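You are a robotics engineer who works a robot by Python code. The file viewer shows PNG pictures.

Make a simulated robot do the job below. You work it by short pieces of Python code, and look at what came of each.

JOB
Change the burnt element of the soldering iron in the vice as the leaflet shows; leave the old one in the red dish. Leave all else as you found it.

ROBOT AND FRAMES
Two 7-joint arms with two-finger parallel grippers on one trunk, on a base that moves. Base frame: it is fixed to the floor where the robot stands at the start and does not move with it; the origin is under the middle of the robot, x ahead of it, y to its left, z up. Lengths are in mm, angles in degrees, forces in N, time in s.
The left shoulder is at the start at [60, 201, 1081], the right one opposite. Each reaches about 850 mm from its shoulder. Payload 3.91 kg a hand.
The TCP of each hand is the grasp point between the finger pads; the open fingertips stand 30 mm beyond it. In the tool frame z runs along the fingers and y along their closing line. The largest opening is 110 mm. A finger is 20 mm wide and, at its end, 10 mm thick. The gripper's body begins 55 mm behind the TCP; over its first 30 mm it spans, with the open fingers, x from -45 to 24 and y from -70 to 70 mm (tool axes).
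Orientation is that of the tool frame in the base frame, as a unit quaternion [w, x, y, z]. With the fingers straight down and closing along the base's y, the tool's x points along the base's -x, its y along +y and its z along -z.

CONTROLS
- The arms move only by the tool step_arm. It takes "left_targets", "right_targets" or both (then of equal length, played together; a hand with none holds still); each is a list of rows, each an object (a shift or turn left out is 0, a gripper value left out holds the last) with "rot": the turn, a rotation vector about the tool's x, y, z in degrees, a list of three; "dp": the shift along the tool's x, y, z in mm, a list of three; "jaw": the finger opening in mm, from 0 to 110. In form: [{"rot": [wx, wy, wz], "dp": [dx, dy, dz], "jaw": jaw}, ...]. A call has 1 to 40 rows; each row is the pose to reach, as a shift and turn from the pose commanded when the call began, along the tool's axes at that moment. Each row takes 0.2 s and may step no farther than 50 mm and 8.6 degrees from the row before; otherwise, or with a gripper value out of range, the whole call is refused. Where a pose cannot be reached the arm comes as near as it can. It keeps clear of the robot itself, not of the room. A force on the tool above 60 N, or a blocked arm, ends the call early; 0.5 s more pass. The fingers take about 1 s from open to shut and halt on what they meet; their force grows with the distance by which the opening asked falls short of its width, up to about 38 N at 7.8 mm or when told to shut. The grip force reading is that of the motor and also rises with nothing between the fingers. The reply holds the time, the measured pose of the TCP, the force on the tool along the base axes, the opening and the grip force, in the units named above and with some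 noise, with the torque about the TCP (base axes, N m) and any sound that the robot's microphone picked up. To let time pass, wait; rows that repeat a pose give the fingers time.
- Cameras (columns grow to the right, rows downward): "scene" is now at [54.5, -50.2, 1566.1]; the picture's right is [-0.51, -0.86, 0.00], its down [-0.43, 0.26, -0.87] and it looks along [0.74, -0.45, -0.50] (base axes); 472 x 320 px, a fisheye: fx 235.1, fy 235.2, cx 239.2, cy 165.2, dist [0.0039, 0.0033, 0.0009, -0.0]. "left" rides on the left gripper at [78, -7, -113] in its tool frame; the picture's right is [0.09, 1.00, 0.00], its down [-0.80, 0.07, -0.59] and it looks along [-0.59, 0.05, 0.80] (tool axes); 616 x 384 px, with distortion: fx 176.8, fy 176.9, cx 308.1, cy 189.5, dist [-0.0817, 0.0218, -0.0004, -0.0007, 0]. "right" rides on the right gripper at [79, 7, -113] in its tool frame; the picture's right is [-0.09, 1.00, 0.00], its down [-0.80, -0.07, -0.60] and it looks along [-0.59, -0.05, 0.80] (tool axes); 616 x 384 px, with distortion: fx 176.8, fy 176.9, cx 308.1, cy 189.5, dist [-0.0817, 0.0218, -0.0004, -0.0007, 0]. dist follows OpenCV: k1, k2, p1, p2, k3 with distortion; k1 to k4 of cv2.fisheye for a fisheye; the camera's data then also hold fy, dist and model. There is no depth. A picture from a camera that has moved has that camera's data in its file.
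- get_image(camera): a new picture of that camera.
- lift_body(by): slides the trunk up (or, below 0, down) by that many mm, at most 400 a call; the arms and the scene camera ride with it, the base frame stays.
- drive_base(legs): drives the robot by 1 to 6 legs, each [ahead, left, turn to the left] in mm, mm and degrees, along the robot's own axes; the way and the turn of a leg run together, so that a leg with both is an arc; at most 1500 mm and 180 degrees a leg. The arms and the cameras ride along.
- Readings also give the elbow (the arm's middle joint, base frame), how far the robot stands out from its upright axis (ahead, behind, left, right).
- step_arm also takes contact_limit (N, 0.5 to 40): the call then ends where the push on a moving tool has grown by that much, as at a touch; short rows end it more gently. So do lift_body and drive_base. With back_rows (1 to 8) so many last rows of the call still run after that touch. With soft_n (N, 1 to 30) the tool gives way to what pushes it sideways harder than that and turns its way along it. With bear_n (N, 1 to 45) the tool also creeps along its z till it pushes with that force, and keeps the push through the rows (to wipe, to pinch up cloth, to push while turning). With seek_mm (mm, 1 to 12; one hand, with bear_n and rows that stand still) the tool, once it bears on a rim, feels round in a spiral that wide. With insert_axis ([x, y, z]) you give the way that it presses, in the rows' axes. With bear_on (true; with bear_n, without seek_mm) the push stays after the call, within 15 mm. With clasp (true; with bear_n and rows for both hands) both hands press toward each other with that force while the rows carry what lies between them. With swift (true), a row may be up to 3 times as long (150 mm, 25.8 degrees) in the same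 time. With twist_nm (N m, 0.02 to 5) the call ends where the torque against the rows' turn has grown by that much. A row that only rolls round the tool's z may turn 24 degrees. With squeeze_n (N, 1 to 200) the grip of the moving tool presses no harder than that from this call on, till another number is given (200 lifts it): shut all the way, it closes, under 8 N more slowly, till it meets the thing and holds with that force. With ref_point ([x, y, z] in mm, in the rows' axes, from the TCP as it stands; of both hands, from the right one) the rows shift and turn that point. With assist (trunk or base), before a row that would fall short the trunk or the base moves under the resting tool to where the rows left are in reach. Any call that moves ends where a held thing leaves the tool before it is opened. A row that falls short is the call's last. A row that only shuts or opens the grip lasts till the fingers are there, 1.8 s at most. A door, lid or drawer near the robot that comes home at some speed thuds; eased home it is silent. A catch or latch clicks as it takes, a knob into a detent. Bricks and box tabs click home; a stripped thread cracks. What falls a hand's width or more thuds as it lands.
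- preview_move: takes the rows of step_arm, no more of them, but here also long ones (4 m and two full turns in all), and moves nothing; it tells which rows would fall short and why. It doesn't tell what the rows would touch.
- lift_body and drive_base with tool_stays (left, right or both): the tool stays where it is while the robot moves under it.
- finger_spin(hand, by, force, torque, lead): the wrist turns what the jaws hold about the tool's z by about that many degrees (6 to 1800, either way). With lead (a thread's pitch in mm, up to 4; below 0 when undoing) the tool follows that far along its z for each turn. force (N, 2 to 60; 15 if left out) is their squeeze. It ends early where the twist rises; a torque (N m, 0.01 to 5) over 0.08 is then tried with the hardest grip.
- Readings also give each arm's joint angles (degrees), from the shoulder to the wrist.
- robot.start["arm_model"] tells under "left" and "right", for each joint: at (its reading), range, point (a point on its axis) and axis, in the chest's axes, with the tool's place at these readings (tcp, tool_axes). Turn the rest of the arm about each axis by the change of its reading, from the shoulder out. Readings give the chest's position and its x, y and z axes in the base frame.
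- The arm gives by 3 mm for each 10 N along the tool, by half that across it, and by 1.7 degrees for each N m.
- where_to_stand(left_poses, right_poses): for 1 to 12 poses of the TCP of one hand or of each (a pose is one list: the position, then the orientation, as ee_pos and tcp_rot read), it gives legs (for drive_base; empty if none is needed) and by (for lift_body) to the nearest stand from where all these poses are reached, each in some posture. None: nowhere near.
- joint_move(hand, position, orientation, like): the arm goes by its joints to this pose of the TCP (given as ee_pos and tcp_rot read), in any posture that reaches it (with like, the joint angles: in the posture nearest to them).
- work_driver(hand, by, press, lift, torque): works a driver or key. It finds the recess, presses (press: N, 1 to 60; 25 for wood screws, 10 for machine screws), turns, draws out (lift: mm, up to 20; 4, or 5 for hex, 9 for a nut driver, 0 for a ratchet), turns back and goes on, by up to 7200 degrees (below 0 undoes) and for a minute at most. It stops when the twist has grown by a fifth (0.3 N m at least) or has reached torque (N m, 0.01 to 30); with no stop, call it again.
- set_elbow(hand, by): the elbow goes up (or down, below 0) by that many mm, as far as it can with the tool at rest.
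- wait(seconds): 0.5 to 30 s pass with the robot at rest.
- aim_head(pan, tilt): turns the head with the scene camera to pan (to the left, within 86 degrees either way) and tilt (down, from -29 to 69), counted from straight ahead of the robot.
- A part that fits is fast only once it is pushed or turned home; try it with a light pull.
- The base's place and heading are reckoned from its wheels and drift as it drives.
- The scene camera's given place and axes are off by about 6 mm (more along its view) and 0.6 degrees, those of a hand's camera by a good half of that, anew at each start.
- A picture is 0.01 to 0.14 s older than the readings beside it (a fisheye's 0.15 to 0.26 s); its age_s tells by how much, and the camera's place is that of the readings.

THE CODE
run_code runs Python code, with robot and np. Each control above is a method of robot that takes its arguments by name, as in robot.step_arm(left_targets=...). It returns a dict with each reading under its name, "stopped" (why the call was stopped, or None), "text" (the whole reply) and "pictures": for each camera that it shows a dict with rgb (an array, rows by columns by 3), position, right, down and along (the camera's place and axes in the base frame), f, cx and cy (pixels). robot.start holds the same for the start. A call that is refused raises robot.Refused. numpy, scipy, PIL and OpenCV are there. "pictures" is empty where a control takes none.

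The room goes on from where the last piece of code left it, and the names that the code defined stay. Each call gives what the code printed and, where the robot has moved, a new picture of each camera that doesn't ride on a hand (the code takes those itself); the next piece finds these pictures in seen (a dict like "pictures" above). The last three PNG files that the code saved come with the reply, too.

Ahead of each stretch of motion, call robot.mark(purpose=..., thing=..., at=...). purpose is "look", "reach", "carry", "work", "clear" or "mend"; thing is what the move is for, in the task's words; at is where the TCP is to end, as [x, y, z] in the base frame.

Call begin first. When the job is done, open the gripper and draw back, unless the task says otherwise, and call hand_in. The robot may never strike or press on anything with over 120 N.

Request:
begin()

```text
The code runs in /workdir/runs/start0.
clock: 0.0
left_ee_pos: [444.9, 27.2, 1072.4]
left_tcp_rot: [0.0, 0.0, 1.0, 0.0]
left_wrist_force: [0.6, 0.1, 0.0]
left_moment: [-0.02, 0.0, 0.0]
left_grip_width: 110.2
left_grip_force: 0.0
left_joint angles: [-31.9, 32.0, -1.3, 89.0, -17.5, 70.5, 38.3]
left_elbow: [213.3, 213.0, 1383.9]
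right_ee_pos: [411.5, -281.1, 1083.9]
right_tcp_rot: [-0.001, 0.0, 1.0, 0.001]
right_wrist_force: [0.3, 0.8, -0.2]
right_moment: [0.04, 0.0, 0.0]
right_grip_width: 109.9
right_grip_force: 0.1
right_joint angles: [3.9, 9.8, 4.0, 101.2, -22.0, 70.4, 7.7]
right_elbow: [117.3, -317.6, 1394.2]
trunk travel left (down, up): [-525.0, 65.0]
robot x, y, heading: [-2.4, 0.9, 0.1]
stands out: [497.0, 287.0, 296.0, 385.0]
chest position: [3.2, -0.7, 1081.4]
chest axes: [[1.0, 0.0, -0.0017], [0.0, 1.0, 0.0006], [0.0017, -0.0006, 1.0]]
head pan, tilt: [-31.0, 29.9]
at 0 s; pictures: scene
```

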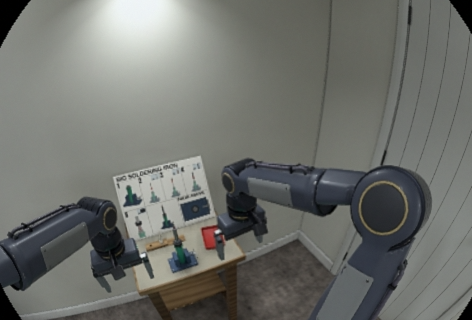

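```python
from PIL import Image
import cv2, json
print(robot.start.keys())
def save(p,name,scale=1,crop=None):
    im=p['rgb']
    if crop: im=im[crop[1]:crop[3],crop[0]:crop[2]]
    im=cv2.resize(im,None,fx=scale,fy=scale,interpolation=cv2.INTER_CUBIC)
    Image.fromarray(im).save(name)
P={}
for c in ['scene','left','right']:
    r=robot.get_image(camera=c)
    P[c]=r['pictures'][c]
    print({k:v for k,v in P[c].items() if k!='rgb'})
save(P['scene'],'s.png',6,(90,140,270,320))
save(P['left'],'l.png',2)
save(P['right'],'r.png',2)
print(robot.start['arm_model'])
```

```text
dict_keys(['stopped', 'text', 'clock', 'left_ee_pos', 'left_tcp_rot', 'left_wrist_force', 'left_moment', 'left_grip_width', 'left_grip_force', 'left_joint angles', 'left_elbow', 'right_ee_pos', 'right_tcp_rot', 'right_wrist_force', 'right_moment', 'right_grip_width', 'right_grip_force', 'right_joint angles', 'right_elbow', 'trunk travel left (down, up)', 'robot x, y, heading', 'stands out', 'chest position', 'chest axes', 'head pan, tilt', 'pictures', 'arm_model'])
{'position': array([  54.5,  -50.2, 1566.1]), 'right': array([-5.148e-01, -8.573e-01,  3.000e-04]), 'down': array([-0.4288,  0.2572, -0.866 ]), 'along': array([ 0.7424, -0.446 , -0.5   ]), 'f': 235.1, 'cx': 239.2, 'cy': 165.2, 'fy': 235.2, 'dist': array([ 0.0039,  0.0033,  0.0009, -0.    ]), 'model': 'fisheye', 'age_s': 0.17}
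{'position': array([ 366.8,   22.2, 1185.4]), 'right': array([-0.0878,  0.9961,  0.0011]), 'down': array([0.801 , 0.0699, 0.5946]), 'along': array([ 0.5922,  0.0531, -0.804 ]), 'f': 176.8, 'cx': 308.1, 'cy': 189.5, 'fy': 176.9, 'dist': array([-0.0817,  0.0218, -0.0004, -0.0007,  0.    ]), 'model': 'radial', 'age_s': 0.042}
{'position': array([ 331.2, -274. , 1195.3]), 'right': array([8.770e-02, 9.961e-01, 6.000e-04]), 'down': array([ 0.8017, -0.0709,  0.5936]), 'along': array([ 0.5913, -0.0515, -0.8048]), 'f': 176.8, 'cx': 308.1, 'cy': 189.5, 'fy': 176.9, 'dist': array([-0.0817,  0.0218, -0.0004, -0.0007,  0.    ]), 'model': 'radial', 'age_s': 0.021}
{'left': {'at': [-31.87, 31.96, -1.26, 88.96, -17.54, 70.47, 38.29], 'range': [[-129.0, 129.0], [-84.0, 118.0], [-147.0, 147.0], [2.0, 152.0], [-164.0, 164.0], [-115.0, 115.0], [-172.0, 172.0]], 'point': [[58.4, 146.8, -151.0], [58.2, 202.1, 0.2], [103.6, 205.0, 90.8], [209.7, 211.9, 302.2], [283.6, 153.5, 269.0], [440.7, 29.6, 198.6], [440.9, 29.6, 128.6]], 'axis': [[-0.0016, 0.3435, 0.9392], [0.5284, 0.7976, -0.2908], [-0.4481, -0.0289, -0.8935], [0.5124, 0.8107, -0.2833], [-0.7406, 0.5842, 0.3321], [0.6196, 0.7849, 0.001], [-0.0025, 0.0007, 1.0]], 'slides': [False, False, False, False, False, False, False], 'tcp': [441.2, 29.5, -6.4], 'tool_axes': [[-1.0, -0.0001, -0.0025], [-0.0001, 1.0, -0.0007], [0.0025, -0.0007, -1.0]]}, 'right': {'at': [3.89, 9.78, 3.98, 101.18, -22.04, 70.44, 7.73], 'range': [[-129.0, 129.0], [-84.0, 118.0], [-147.0, 147.0], [2.0, 152.0], [-164.0, 164.0], [-115.0, 115.0], [-172.0, 172.0]], 'point': [[58.4, -145.6, -150.8], [58.2, -200.7, 0.4], [75.2, -236.0, 94.0], [115.0, -318.4, 312.2], [208.3, -305.8, 279.0], [406.5, -278.9, 208.4], [406.7, -278.9, 138.4]], 'axis': [[0.0016, 0.3423, -0.9396], [0.0673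, 0.9374, 0.3416], [0.168, -0.3482, 0.9223], [-0.001, 0.9355, 0.3534], [0.9345, 0.1267, -0.3327], [-0.1346, 0.9909, -0.0006], [0.0023, -0.0003, -1.0]], 'slides': [False, False, False, False, False, False, False], 'tcp': [407.0, -279.0, 3.4], 'tool_axes': [[-1.0, 0.0, -0.0023], [0.0, 1.0, -0.0003], [0.0023, -0.0003, -1.0]]}}
at 0 s; pictures: s.png, l.png, r.png
```

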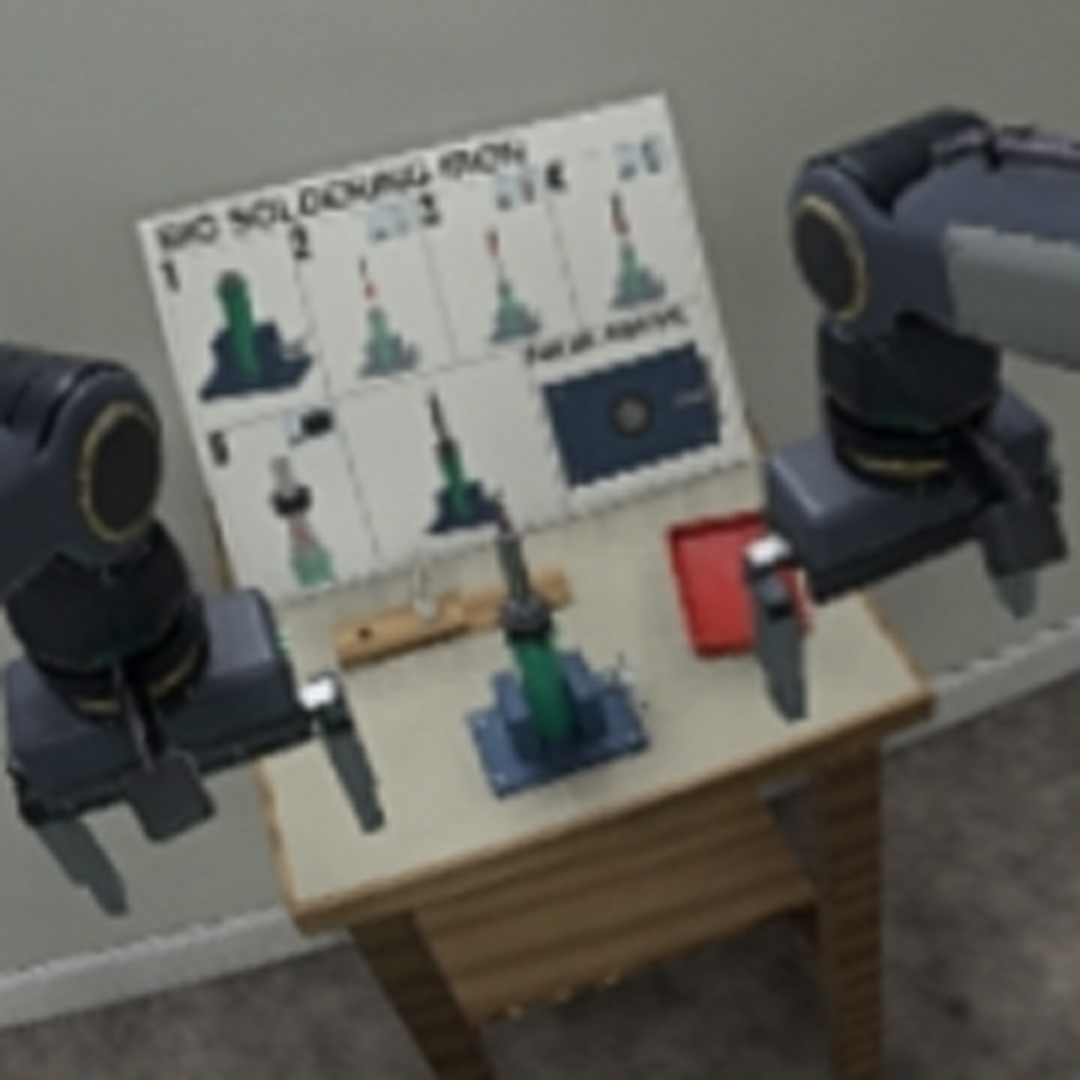

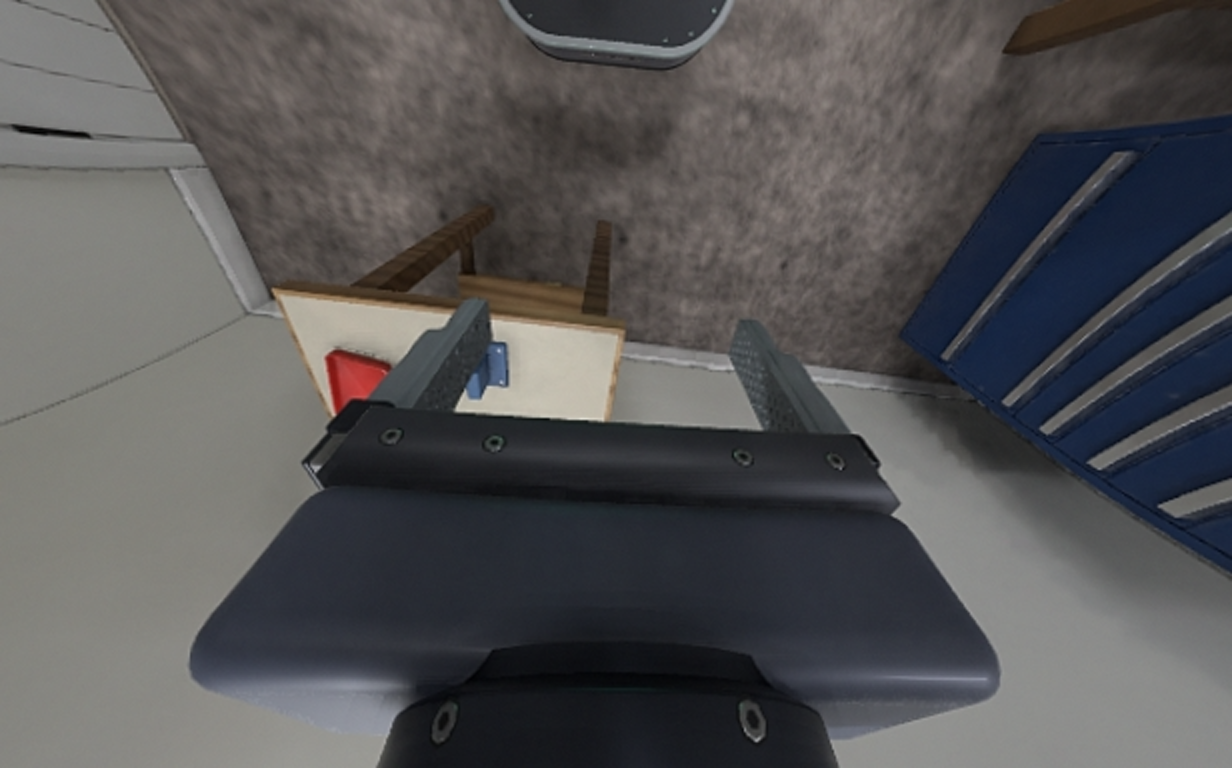

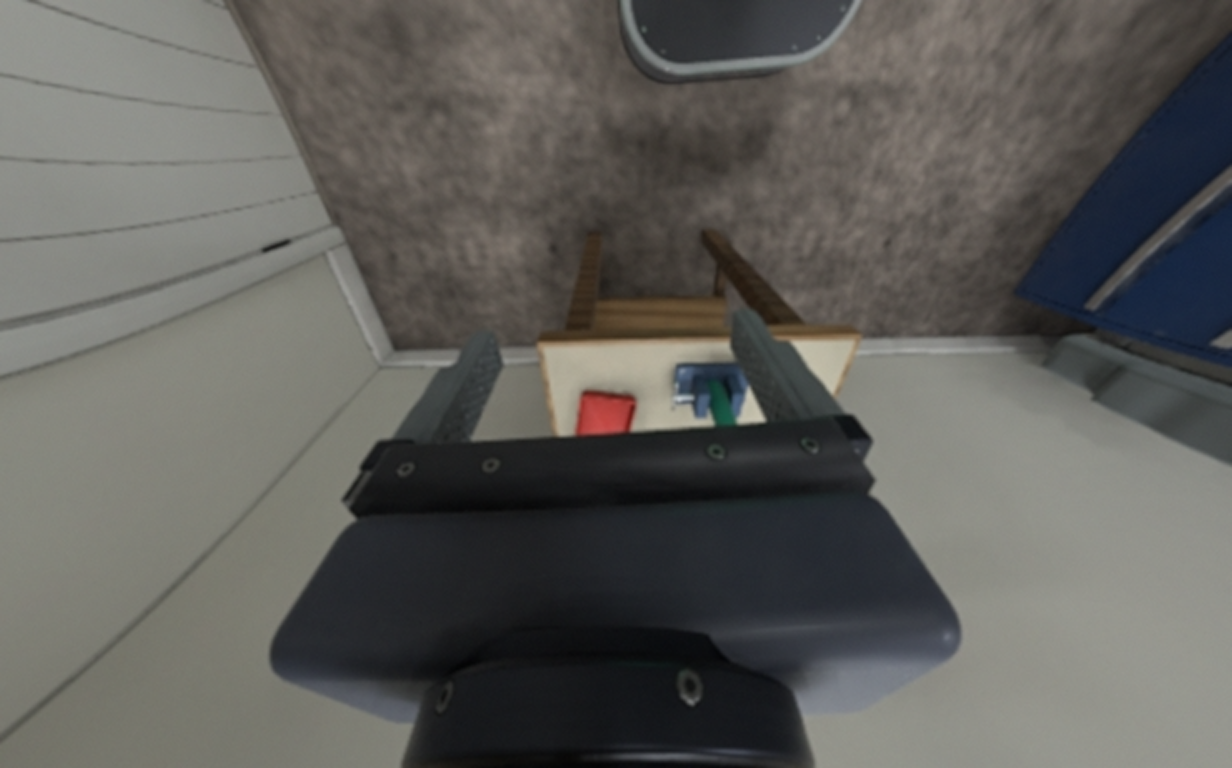

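```python
from scipy.spatial.transform import Rotation as Rot
def ray(p,u,v):
    K=np.array([[p['f'],0,p['cx']],[0,p['fy'],p['cy']],[0,0,1.]])
    pt=np.array([[[u,v]]],float)
    if p['model']=='fisheye':
        n=cv2.fisheye.undistortPoints(pt,K,np.array(p['dist'],float))[0,0]
    else:
        n=cv2.undistortPointsIter(pt,K,np.array(p['dist'],float),None,None,(3,100,1e-9))[0,0]
    d=n[0]*p['right']+n[1]*p['down']+p['along']
    return np.array(p['position'],float),d/np.linalg.norm(d)
def proj(p,X):
    X=np.atleast_2d(np.array(X,float))-p['position']
    c=np.stack([X@p['right'],X@p['down'],X@p['along']],1)
    K=np.array([[p['f'],0,p['cx']],[0,p['fy'],p['cy']],[0,0,1.]])
    if p['model']=='fisheye':
        o,_=cv2.fisheye.projectPoints(c[:,None,:],np.zeros(3),np.zeros(3),K,np.array(p['dist'],float))
    else:
        o,_=cv2.projectPoints(c,np.zeros(3),np.zeros(3),K,np.array(p['dist'],float))
    return o[:,0,:]
def tri(*obs):
    A=np.zeros((3,3));b=np.zeros(3);rs=[]
    for p,u,v in obs:
        o,d=ray(p,u,v);M=np.eye(3)-np.outer(d,d);A+=M;b+=M@o;rs.append((o,M))
    X=np.linalg.solve(A,b)
    return X.round(1),[round(float(np.linalg.norm(M@(X-o))),1) for o,M in rs]
def onz(p,u,v,z):
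    o,d=ray(p,u,v);return (o+d*(z-o[2])/d[2]).round(1)
S,L,R=P['scene'],P['left'],P['right']
def sc(x,y): return (S,90+(x+.5)/6-.5,140+(y+.5)/6-.5)
def h2(p,x,y): return (p,(x+.5)/2-.5,(y+.5)/2-.5)
print('front left corner',tri(sc(298,915),h2(L,626,327),h2(R,860,336)))
print('front right corner',tri(sc(932,692),h2(L,273,289),h2(R,537,343)))
print('dish near left',tri(sc(697,652),h2(R,635,397)))
print('vice base near left',tri(sc(500,790),h2(L,507,343)))
print('vice base near right',tri(sc(648,738),h2(R,677,366)))
```

```text
front left corner (array([601.1,  59.3, 760.7]), [9.3, 9.9, 3.4])
front right corner (array([ 564.4, -394.6,  783.2]), [9.0, 3.8, 7.5])
dish near left (array([ 722.2, -276.3,  726.8]), [5.5, 5.5])
vice base near left (array([589.9, -88.2, 834.3]), [5.2, 5.2])
vice base near right (array([ 650.7, -206.9,  745.4]), [5.4, 5.4])
at 0 s; pictures: none, as the robot has not moved
```

```python
print('front left corner',tri(h2(L,626,327),h2(R,860,336)))
print('front right corner',tri(h2(L,273,289),h2(R,537,343)))
print('dish near right',tri(h2(L,328,352),h2(R,581,392)))
save(L,'l.png',6,(130,130,330,230))
save(R,'r.png',6,(255,140,445,240))
```

```text
front left corner (array([596. ,  54.4, 762.6]), [5.5, 5.5])
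front right corner (array([ 567.1, -405. ,  772.9]), [1.9, 1.9])
dish near right (array([ 648.8, -354.5,  786.8]), [0.5, 0.5])
at 0 s; pictures: l.png, r.png
```

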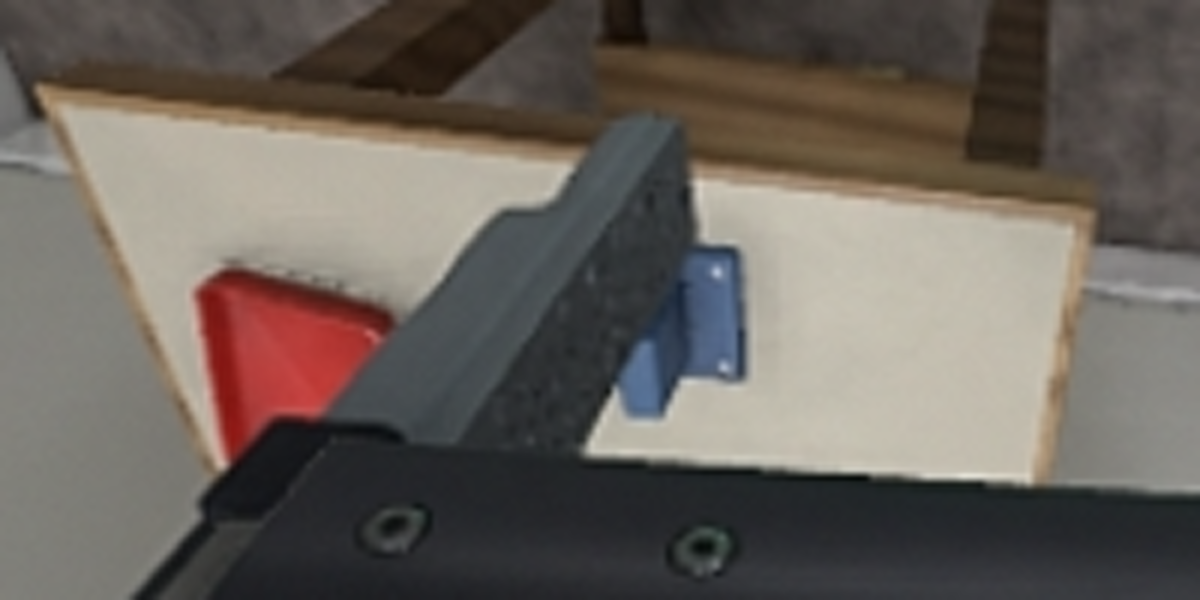

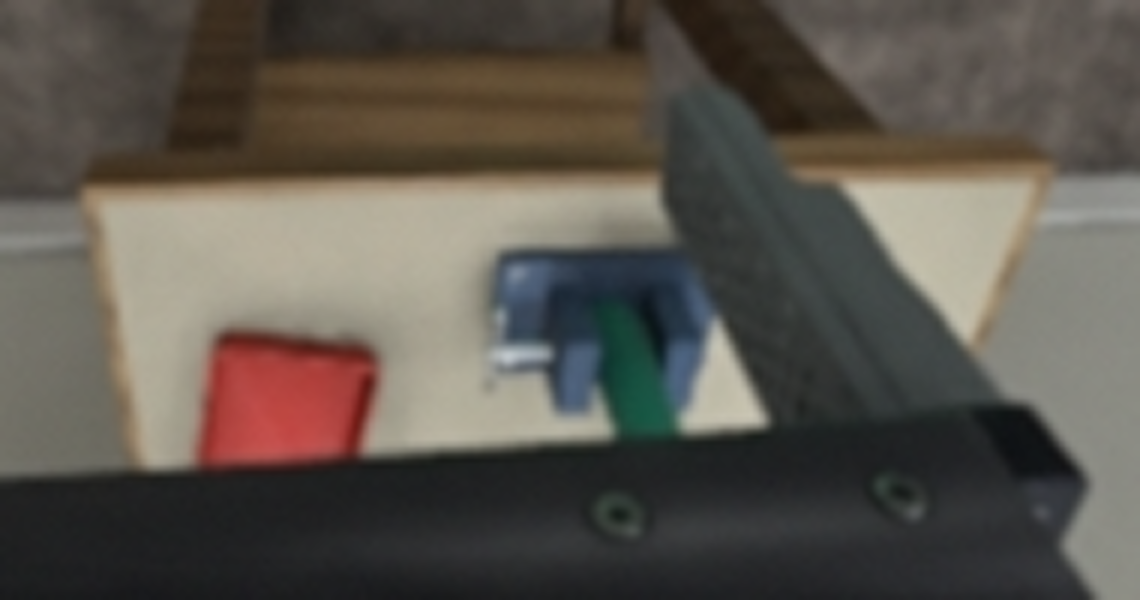

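```python
for n,(x,y) in dict(fl=(298,915),fr=(932,692),viceNL=(500,797),viceNR=(650,745),viceFL=(467,720),rackL=(342,668),rackR=(570,600),dishNL=(697,657),leafBL=(262,612),leafBR=(757,465),ironbase=(558,740)).items():
    print(n,onz(*sc(x,y),770))
# iron vertical line
for xy in [(650,-150),(660,-152)]:
  for z in range(770,1060,40):
    u,v=proj(S,[xy[0],xy[1],z])[0]; print(xy,z,round((u-90+.5)*6),round((v-140+.5)*6))
print(robot.start['text'])
```

```text
fl [603.1  64.9 770. ]
fr [ 578.2 -393.   770. ]
viceNL [638.1 -91.7 770. ]
viceNR [ 633.  -201.1  770. ]
viceFL [711.5 -92.9 770. ]
rackL [798.6 -20.7 770. ]
rackR [ 786.8 -202.   770. ]
dishNL [ 690.2 -263.8  770. ]
leafBL [881.9  26.1 770. ]
leafBR [ 854.6 -395.   770. ]
ironbase [ 666.2 -145.6  770. ]
(650, -150) 770 573 755
(650, -150) 810 563 720
(650, -150) 850 553 683
(650, -150) 890 543 643
(650, -150) 930 532 601
(650, -150) 970 521 556
(650, -150) 1010 509 507
(650, -150) 1050 497 455
(660, -152) 770 570 743
(660, -152) 810 561 709
(660, -152) 850 551 671
(660, -152) 890 540 632
(660, -152) 930 530 589
(660, -152) 970 518 544
(660, -152) 1010 507 496
(660, -152) 1050 495 444
clock: 0.0
left_ee_pos: [444.9, 27.2, 1072.4]
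left_tcp_rot: [0.0, 0.0, 1.0, 0.0]
left_wrist_force: [0.6, 0.1, 0.0]
left_moment: [-0.02, 0.0, 0.0]
left_grip_width: 110.2
left_grip_force: 0.0
left_joint angles: [-31.9, 32.0, -1.3, 89.0, -17.5, 70.5, 38.3]
left_elbow: [213.3, 213.0, 1383.9]
right_ee_pos: [411.5, -281.1, 1083.9]
right_tcp_rot: [-0.001, 0.0, 1.0, 0.001]
right_wrist_force: [0.3, 0.8, -0.2]
right_moment: [0.04, 0.0, 0.0]
right_grip_width: 109.9
right_grip_force: 0.1
right_joint angles: [3.9, 9.8, 4.0, 101.2, -22.0, 70.4, 7.7]
right_elbow: [117.3, -317.6, 1394.2]
trunk travel left (down, up): [-525.0, 65.0]
robot x, y, heading: [-2.4, 0.9, 0.1]
stands out: [497.0, 287.0, 296.0, 385.0]
chest position: [3.2, -0.7, 1081.4]
chest axes: [[1.0, 0.0, -0.0017], [0.0, 1.0, 0.0006], [0.0017, -0.0006, 1.0]]
head pan, tilt: [-31.0, 29.9]
at 0 s; pictures: none, as the robot has not moved
```

```python
print('base front',onz(*h2(L,600,50),250),onz(*h2(L,600,68),50),onz(*h2(R,700,78),50))
print('legs',onz(*h2(L,488,208),0),onz(*h2(L,603,222),0),onz(*h2(R,594,232),0),onz(*h2(R,708,232),0))
print('room corner',onz(*h2(R,382,366),0),onz(*h2(R,325,250),0),onz(*h2(R,260,70),0))
qd=[0,0,1,0]
poses=[[672,-146,1090]+qd,[672,-146,900]+qd,[800,-30,820]+qd,[790,-195,820]+qd,[790,-195,950]+qd,[735,-310,810]+qd]
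print(robot.where_to_stand(left_poses=poses))
print(robot.where_to_stand(right_poses=poses))
print(robot.where_to_stand(left_poses=poses,right_poses=poses))
```

```text
base front [235.6 -21.6 250. ] [242.6 -28.8  50. ] [238.  -50.7  50. ]
legs [ 610.1 -359.3    0. ] [624.8   2.8   0. ] [ 610.6 -371.6    0. ] [640.8  -1.4   0. ]
room corner [ 1052.1 -1329.9     0. ] [  567.6 -1305.1     0. ] [  103.4 -1208.6     0. ]
{'stopped': None, 'text': 'legs: [[300.0, -150.0, 0.0]]\nby: 0.0', 'legs': [[300.0, -150.0, 0.0]], 'by': 0.0, 'pictures': {}}
{'stopped': None, 'text': 'legs: [[225.0, 75.0, 0.0]]\nby: 0.0', 'legs': [[225.0, 75.0, 0.0]], 'by': 0.0, 'pictures': {}}
{'stopped': None, 'text': 'legs: None\nby: None', 'legs': None, 'by': None, 'pictures': {}}
at 0 s; pictures: scene
```

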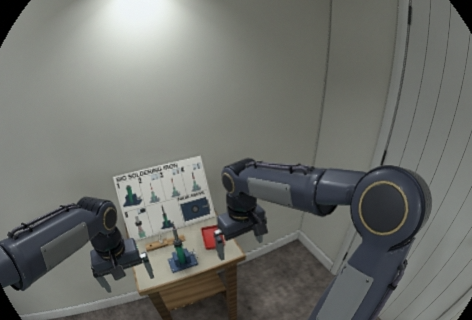

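```python
for z in range(980,1100,20):
    a=onz(*sc(138,220),z);b=onz(*sc(663,93),z);print(z,a,b,np.linalg.norm(a-b).round())
from scipy.optimize import least_squares
AM=robot.start['arm_model']
def fk(hand,q,full=False):
    m=AM[hand];Rm=np.eye(3);t=np.zeros(3);pts=[]
    for i in range(7):
        a=np.array(m['axis'][i]);p=np.array(m['point'][i])
        pts.append(Rm@p+t)
        Ri=Rot.from_rotvec(a/np.linalg.norm(a)*np.radians(q[i]-m['at'][i])).as_matrix()
        t=t+Rm@(p-Ri@p);Rm=Rm@Ri
    T=Rm@np.array(m['tcp'])+t;A=Rm@np.array(m['tool_axes']).T
    return (T,A,pts) if full else (T,A)
def ik(hand,pos,Rm,chest,q0=None):
    m=AM[hand];rg=np.array(m['range']);q0=np.array(m['at'] if q0 is None else q0,float)
    def f(q):
        T,A=fk(hand,q)
        return np.r_[T+chest-pos,200*Rot.from_matrix(A@Rm.T).as_rotvec(),0.01*(q-q0)]
    s=least_squares(f,np.clip(q0,rg[:,0]+3,rg[:,1]-3),bounds=(rg[:,0]+2,rg[:,1]-2))
    return s.x.round(0),np.linalg.norm(s.fun[:6]).round(1)
RD=np.array([[-1,0,0],[0,1,0],[0,0,-1.]])
def RR(yaw=0,pitch=0):
    # pitch>0: fingers swing forward; yaw about base z
    return Rot.from_euler('z',yaw,degrees=True).as_matrix()@Rot.from_euler('y',-pitch,degrees=True).as_matrix()@RD
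for ch in [(260,-250,1081),(260,-300,1081),(260,-200,1081)]:
    print(ch)
    for p in poses:
        print('  ',p[:3],*ik('left',np.array(p[:3]),RD,np.array(ch)))
    print('  look',*ik('left',np.array([800,-170,1070]),RR(0,55),np.array(ch)))
```

```text
980 [1158.8   34.9  980. ] [1128.7 -447.1  980. ] 483.0
1000 [1121.1   32.  1000. ] [1092.  -433.5 1000. ] 466.0
1020 [1083.4   29.1 1020. ] [1055.4 -420.  1020. ] 450.0
1040 [1045.7   26.2 1040. ] [1018.7 -406.4 1040. ] 433.0
1060 [1008.1   23.3 1060. ] [ 982.  -392.9 1060. ] 417.0
1080 [ 970.4   20.4 1080. ] [ 945.4 -379.4 1080. ] 401.0
(260, -250, 1081)
   [672, -146, 1090] [-28.  20.  -3.  98. -18.  71.  32.] 0.0
   [672, -146, 900] [-21.  40.  -7. 111. -25.  38.  37.] 0.0
   [800, -30, 820] [  1.  56.  -5.  83. -25.  42.  15.] 0.0
   [790, -195, 820] [-17.  64.  -4.  80. -23.  44.  32.] 0.0
   [790, -195, 950] [-21.  50.  -3.  80. -20.  59.  30.] 0.0
   [735, -310, 810] [-31.  70.  -4.  80. -20.  42.  46.] 0.0
  look [ -18.   27.   10.  114. -108.   38.  109.] 0.0
(260, -300, 1081)
   [672, -146, 1090] [-23.  16.  -6. 100. -19.  71.  25.] 0.0
   [672, -146, 900] [-15.  36.  -8. 113. -26.  37.  30.] 0.0
   [800, -30, 820] [  7.  54.  -4.  82. -25.  43.   9.] 0.0
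   [790, -195, 820] [-12.  61.  -5.  84. -24.  42.  28.] 0.0
   [790, -195, 950] [-16.  46.  -4.  83. -20.  57.  26.] 0.0
   [735, -310, 810] [-27.  66.  -5.  87. -22.  38.  43.] 0.0
  look [  -8.   23.   12.  117. -113.   33.  108.] 0.0
(260, -200, 1081)
   [672, -146, 1090] [-32.  25.  -1.  95. -18.  71.  38.] 0.0
   [672, -146, 900] [-27.  44.  -6. 108. -23.  39.  42.] 0.0
   [800, -30, 820] [ -4.  58.  -5.  83. -24.  42.  20.] 0.0
   [790, -195, 820] [-22.  68.  -4.  75. -21.  46.  36.] 0.0
   [790, -195, 950] [-25.  54.  -2.  75. -19.  61.  35.] 0.0
   [735, -310, 810] [-35.  74.  -3.  72. -19.  46.  48.] 0.0
  look [ -27.   32.    6.  110. -103.   41.  109.] 0.0
at 0 s; pictures: none, as the robot has not moved
```

```python
ST=dict(robot.start)
def upd(r):
    for k,v in r.items():
        if k not in('pictures','text'): ST[k]=v
    return r
def q2R(q): return Rot.from_quat([q[1],q[2],q[3],q[0]]).as_matrix()
def pose(hand='left'): return np.array(ST[hand+'_ee_pos'],float),q2R(ST[hand+'_tcp_rot'])
def brief(r,hand='left'):
    p,Rm=pose(hand)
    e=Rot.from_matrix(Rm@RD.T).as_euler('xyz',degrees=True).round(1)
    print('t',r.get('clock'),'stop',r.get('stopped'),'| pos',p,'rpy',e,'F',r.get(hand+'_wrist_force'),'M',r.get(hand+'_moment'),'w',r.get(hand+'_grip_width'),'gf',r.get(hand+'_grip_force'),'q',r.get(hand+'_joint angles'))
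    for l in r['text'].split('\n'):
        if not any(l.startswith(s) for s in('left_','right_','clock','trunk','robot x','stands','chest','head')): print('   >',l)
def rows_to(wps,hand='left',step=35,astep=7,jaw=None,ease=True,start=None,hold=0):
    # wps: list of (pos,R) in the base frame; smooth progress along the polyline
    p0,R0=start if start is not None else pose(hand)
    P_=[p0]+[np.array(w[0],float) for w in wps];R_=[R0]+[w[1] for w in wps]
    c=[max(np.linalg.norm(P_[i+1]-P_[i])/step,np.degrees(np.linalg.norm(Rot.from_matrix(R_[i].T@R_[i+1]).as_rotvec()))/astep,1e-6) for i in range(len(wps))]
    cum=np.r_[0,np.cumsum(c)];tot=cum[-1]
    n=max(1,int(np.ceil(tot+(1.5 if ease and tot>1.5 else 0))))
    if ease and n>=4:
        w=np.ones(n);w[0]=w[-1]=0.45;w[1]=w[-2]=0.85
    else: w=np.ones(n)
    s=np.cumsum(w)/w.sum()*tot
    rows=[];j0=ST[hand+'_grip_width']
    for k,x in enumerate(s):
        i=min(np.searchsorted(cum,x-1e-9)-1,len(c)-1);i=max(i,0);f=(x-cum[i])/c[i]
        p=P_[i]+(P_[i+1]-P_[i])*f
        Rm=R_[i]@Rot.from_rotvec(Rot.from_matrix(R_[i].T@R_[i+1]).as_rotvec()*f).as_matrix()
        row={'dp':(R0.T@(p-p0)).round(2).tolist(),'rot':np.degrees(Rot.from_matrix(R0.T@Rm).as_rotvec()).round(2).tolist()}
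        if jaw is not None: row['jaw']=float(jaw)
        rows.append(row)
    rows+= [dict(rows[-1]) for _ in range(hold)]
    return rows
def go(wps,hand='left',step=35,astep=7,jaw=None,ease=True,hold=0,start=None,**kw):
    rows=rows_to(wps,hand,step,astep,jaw,ease,start,hold)
    r=upd(robot.step_arm(**{hand+'_targets':rows},**kw));brief(r,hand);return r
def shot(c='left'):
    r=robot.get_image(camera=c);return r['pictures'][c]
def shotavg(c='left',n=4):
    ps=[shot(c) for _ in range(n)];p=dict(ps[-1])
    p['rgb']=np.mean([q['rgb'].astype(float) for q in ps],0).round().astype(np.uint8)
    for k in('position','right','down','along'): p[k]=np.mean([q[k] for q in ps],0)
    return p
tgt=(np.array([575,82,1080.]),RR(0,45))
print(robot.preview_move(left_targets=rows_to([tgt]))['text'])
robot.mark(purpose='look',thing='leaflet',at=[575,82,1080])
r=go([tgt])
L1=shotavg()
im=L1['rgb'][::-1,::-1]
Image.fromarray(cv2.resize(im,None,fx=2,fy=2,interpolation=cv2.INTER_CUBIC)).save('l.png')
```

```text
every row is in reach
t 2.6 stop None | pos [ 572.9   82.7 1080.7] rpy [  0.  -44.8   0. ] F [-0.1, -0.8, 0.0] M [-0.01, -0.01, -0.03] w 110.2 gf 0.0 q [-41.2, 30.4, -23.3, 101.2, -57.3, 23.3, 64.6]
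   > left joints allow a turn about the tool's z of: [250.0, -210.0]
at 3 s; pictures: scene, l.png
```

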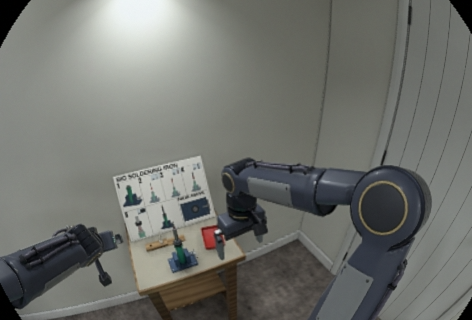

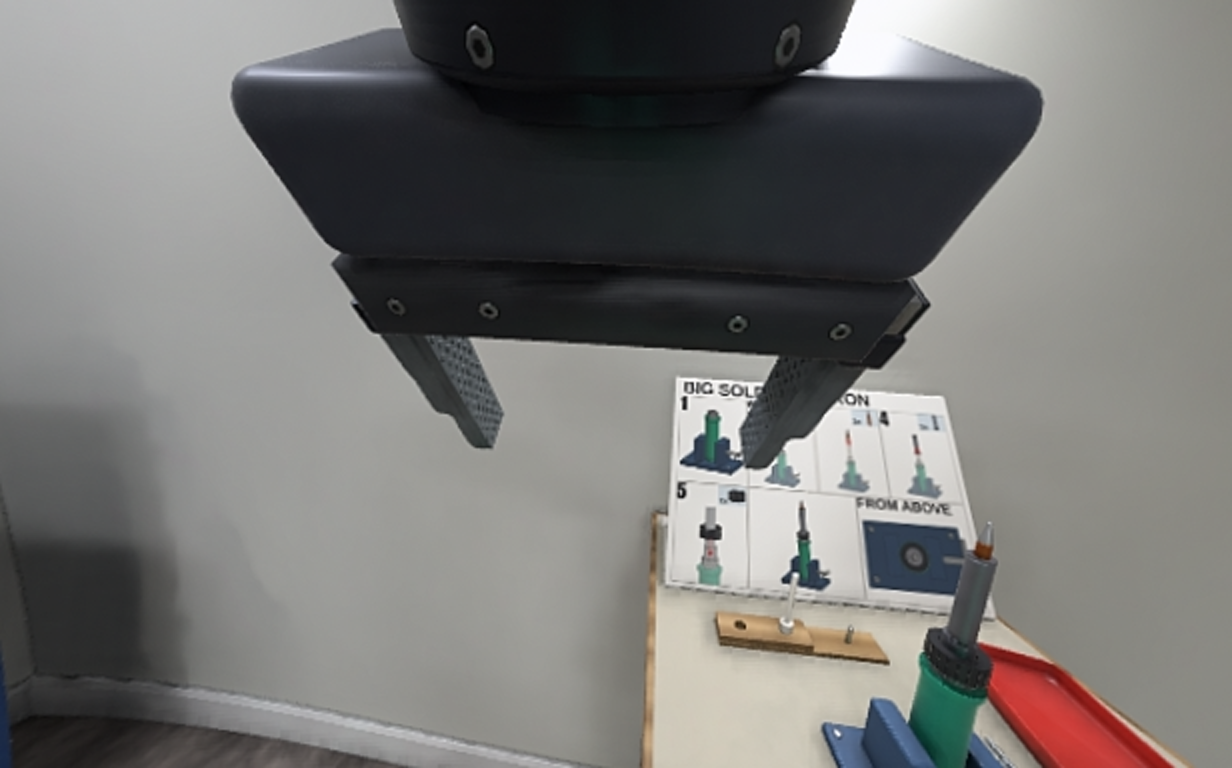

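```python
def view(p,name,crop=None,scale=2,flip=True,marks=None):
    # crop in flipped picture coordinates
    im=p['rgb'][::-1,::-1] if flip else p['rgb']
    H,W=im.shape[:2]
    if crop is None: crop=(0,0,W,H)
    im=np.ascontiguousarray(im[crop[1]:crop[3],crop[0]:crop[2]])
    im=cv2.resize(im,None,fx=scale,fy=scale,interpolation=cv2.INTER_CUBIC)
    if marks is not None:
        for u,v in proj(p,marks):
            if flip: u,v=W-1-u,H-1-v
            x,y=(u-crop[0]+.5)*scale-.5,(v-crop[1]+.5)*scale-.5
            cv2.circle(im,(int(round(x)),int(round(y))),2,(255,0,255),-1)
    Image.fromarray(im).save(name)
    def f(x,y):
        u,v=(x+.5)/scale-.5+crop[0],(y+.5)/scale-.5+crop[1]
        return (p,W-1-u,H-1-v) if flip else (p,u,v)
    return f
f1=view(L1,'l.png',(320,180,600,384),5)
S1=seen['scene']
fs1=view(S1,'s.png',(120,190,250,300),8,flip=False)
f=view(L1,'x.png')
import os; os.remove('x.png')
print('tip',tri(f(989,522),sc(500,500)))
```

```text
tip (array([ 647.1, -148.4, 1011.4]), [6.6, 6.6])
at 3 s; pictures: l.png, s.png
```

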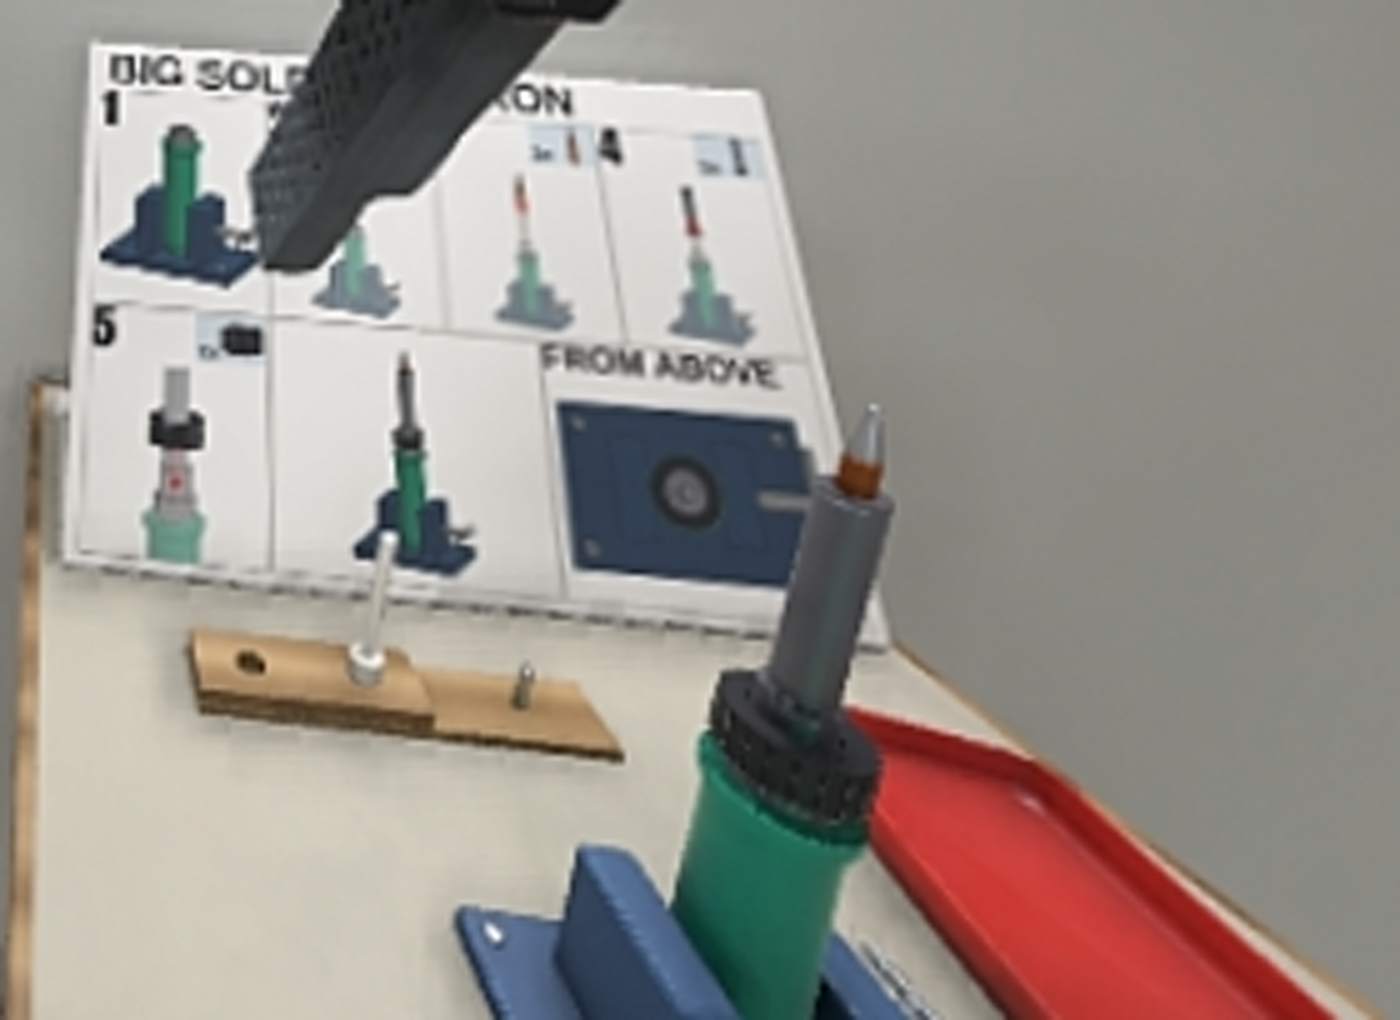

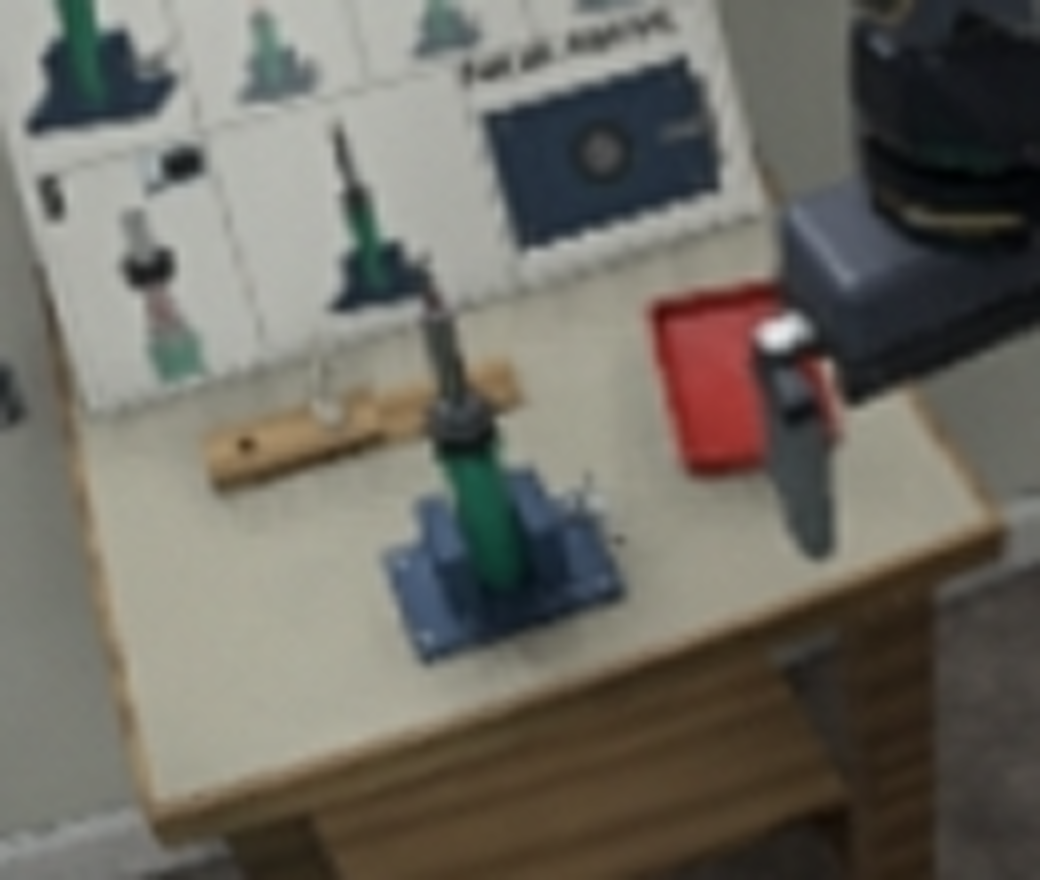

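```python
robot.mark(purpose='look',thing='leaflet',at=[835,-168,1080])
r=upd(robot.drive_base(legs=[[260,-250,0]]));print(r['text'])
r=upd(robot.aim_head(pan=12,tilt=52));brief(r)
L2=shotavg()
f=view(L2,'l.png')
f2=view(L2,'l2.png',(160,150,460,384),5)
```

```text
clock: 5.2
left_ee_pos: [836.2, -161.1, 1080.3]
left_tcp_rot: [0.382, -0.004, 0.924, 0.001]
left_wrist_force: [0.3, 0.0, 0.7]
left_moment: [0.04, 0.01, 0.03]
left_grip_width: 110.2
left_grip_force: 0.1
left_joint angles: [-41.5, 30.3, -23.8, 101.4, -57.7, 22.9, 65.2]
left_elbow: [446.9, -54.2, 1392.9]
right_ee_pos: [678.2, -526.0, 1081.9]
right_tcp_rot: [-0.001, -0.004, 1.0, 0.001]
right_wrist_force: [-0.2, -0.4, 0.3]
right_moment: [0.03, -0.02, -0.01]
right_grip_width: 109.9
right_grip_force: 0.0
right_joint angles: [3.9, 9.9, 4.0, 101.0, -22.0, 70.5, 7.7]
right_elbow: [386.2, -565.9, 1392.0]
trunk travel left (down, up): [-525.0, 65.0]
robot x, y, heading: [262.1, -249.7, 0.5]
stands out: [602.0, 287.0, 298.0, 385.0]
chest position: [266.5, -250.7, 1081.1]
chest axes: [[0.9999, 0.01, -0.0019], [-0.01, 1.0, 0.0007], [0.0019, -0.0007, 1.0]]
head pan, tilt: [-31.0, 29.9]
t 6.7 stop None | pos [ 835.8 -160.8 1080.5] rpy [ -0.2 -44.9   0.7] F [-0.7, -0.2, 0.2] M [-0.02, 0.03, 0.03] w 110.2 gf 0.1 q [-41.5, 30.3, -23.8, 101.4, -57.8, 22.9, 65.3]
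at 7 s; pictures: scene, l.png, l2.png
```

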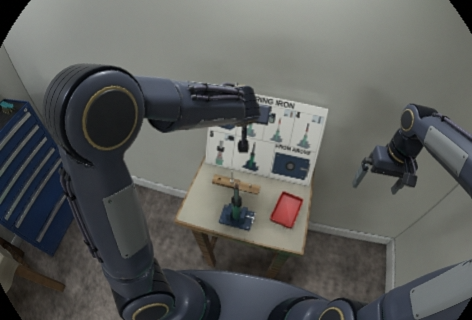

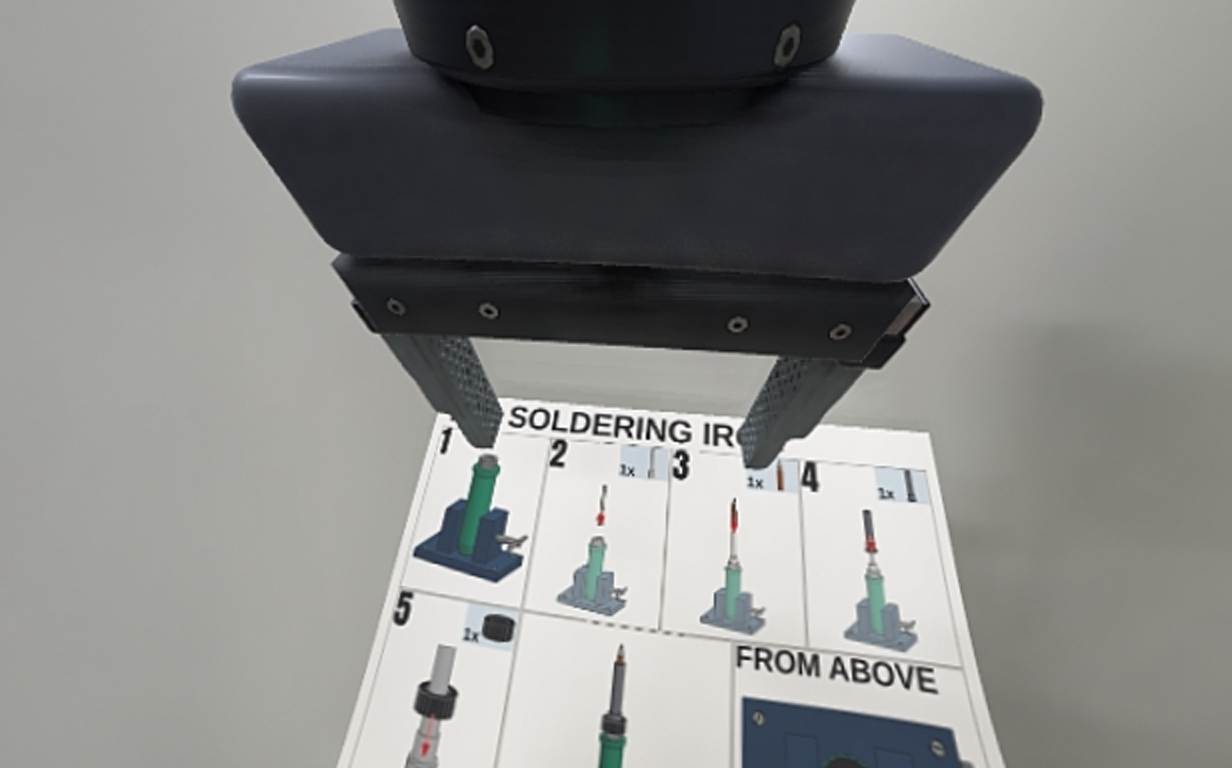

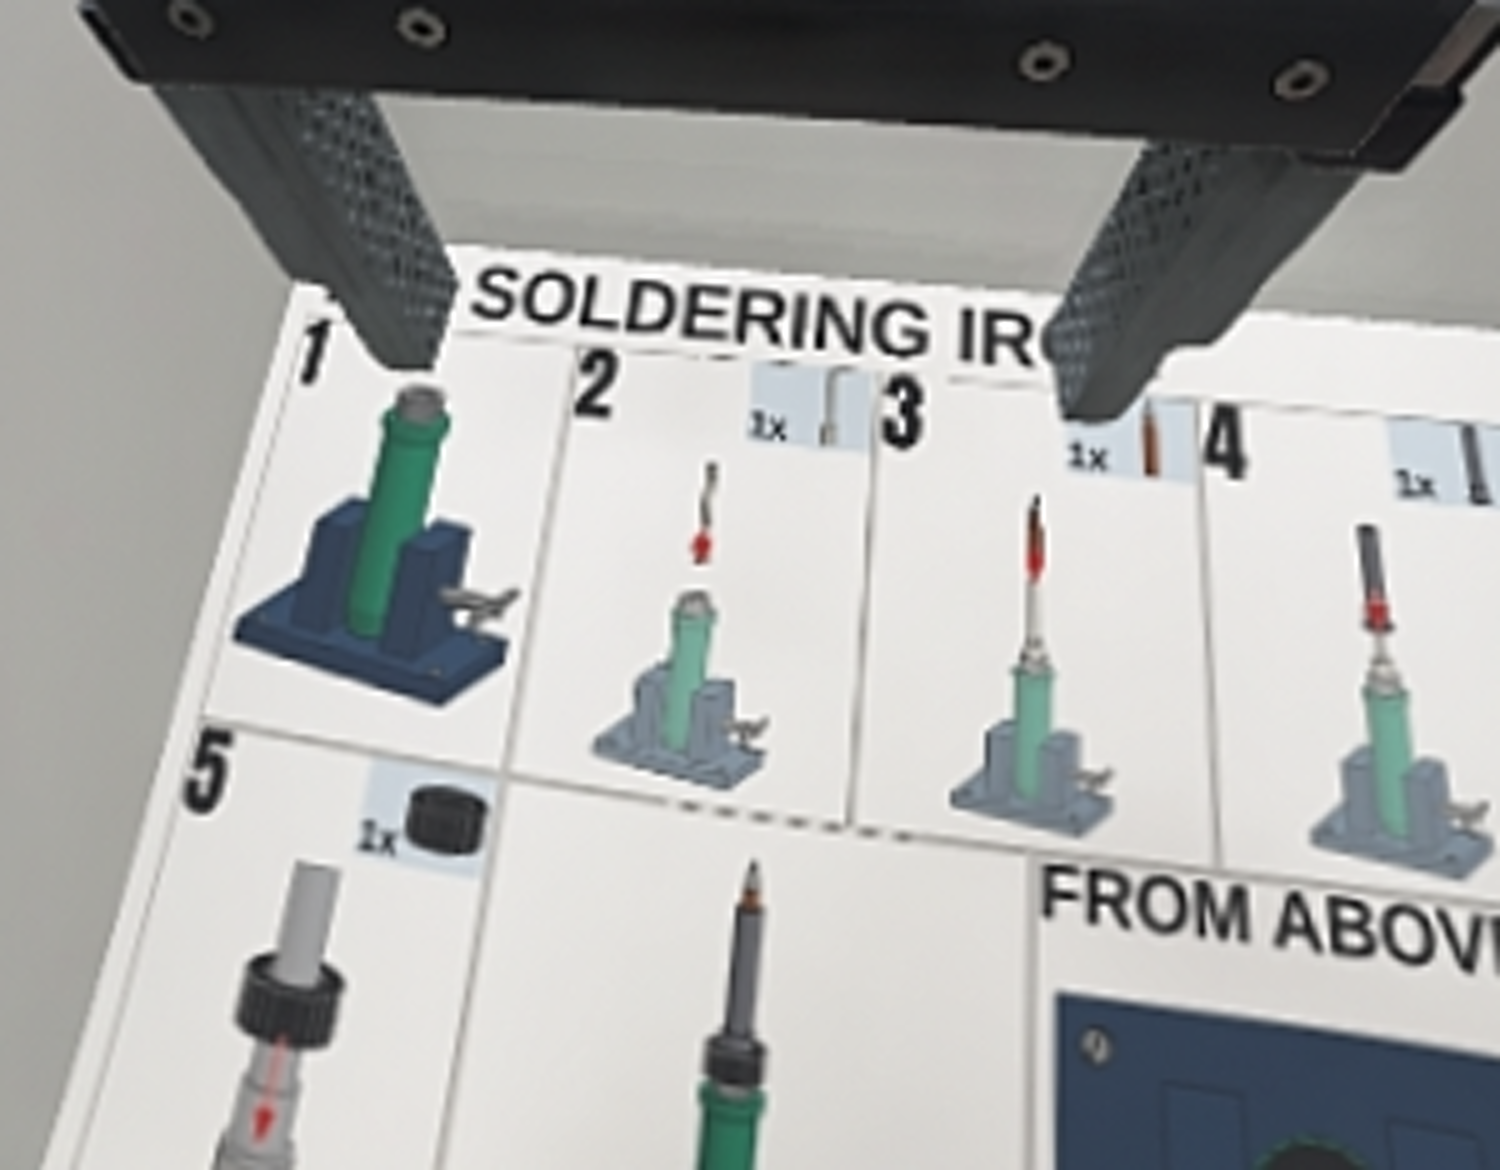

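```python
R2=shotavg('right')
robot.mark(purpose='reach',thing='nut of the soldering iron',at=[660,-146,1062])
r=go([((660,-146,1062),RR(0,0))],jaw=64)
L3=shotavg()
f=view(L3,'l.png')
f3=view(L3,'l2.png',(208,170,428,350),6)
fr=view(R2,'r.png')
```

```text
t 9.3 stop None | pos [ 663.5 -147.8 1063.5] rpy [-0.1  0.1 -0.1] F [0.3, 0.7, 0.2] M [0.0, 0.02, 0.01] w 63.4 gf 0.0 q [-28.9, 20.5, -4.6, 103.9, -18.2, 65.4, 32.9]
   > left joints allow a turn about the tool's z of: [220.0, -210.0]
at 9 s; pictures: scene, l.png, l2.png, r.png
```

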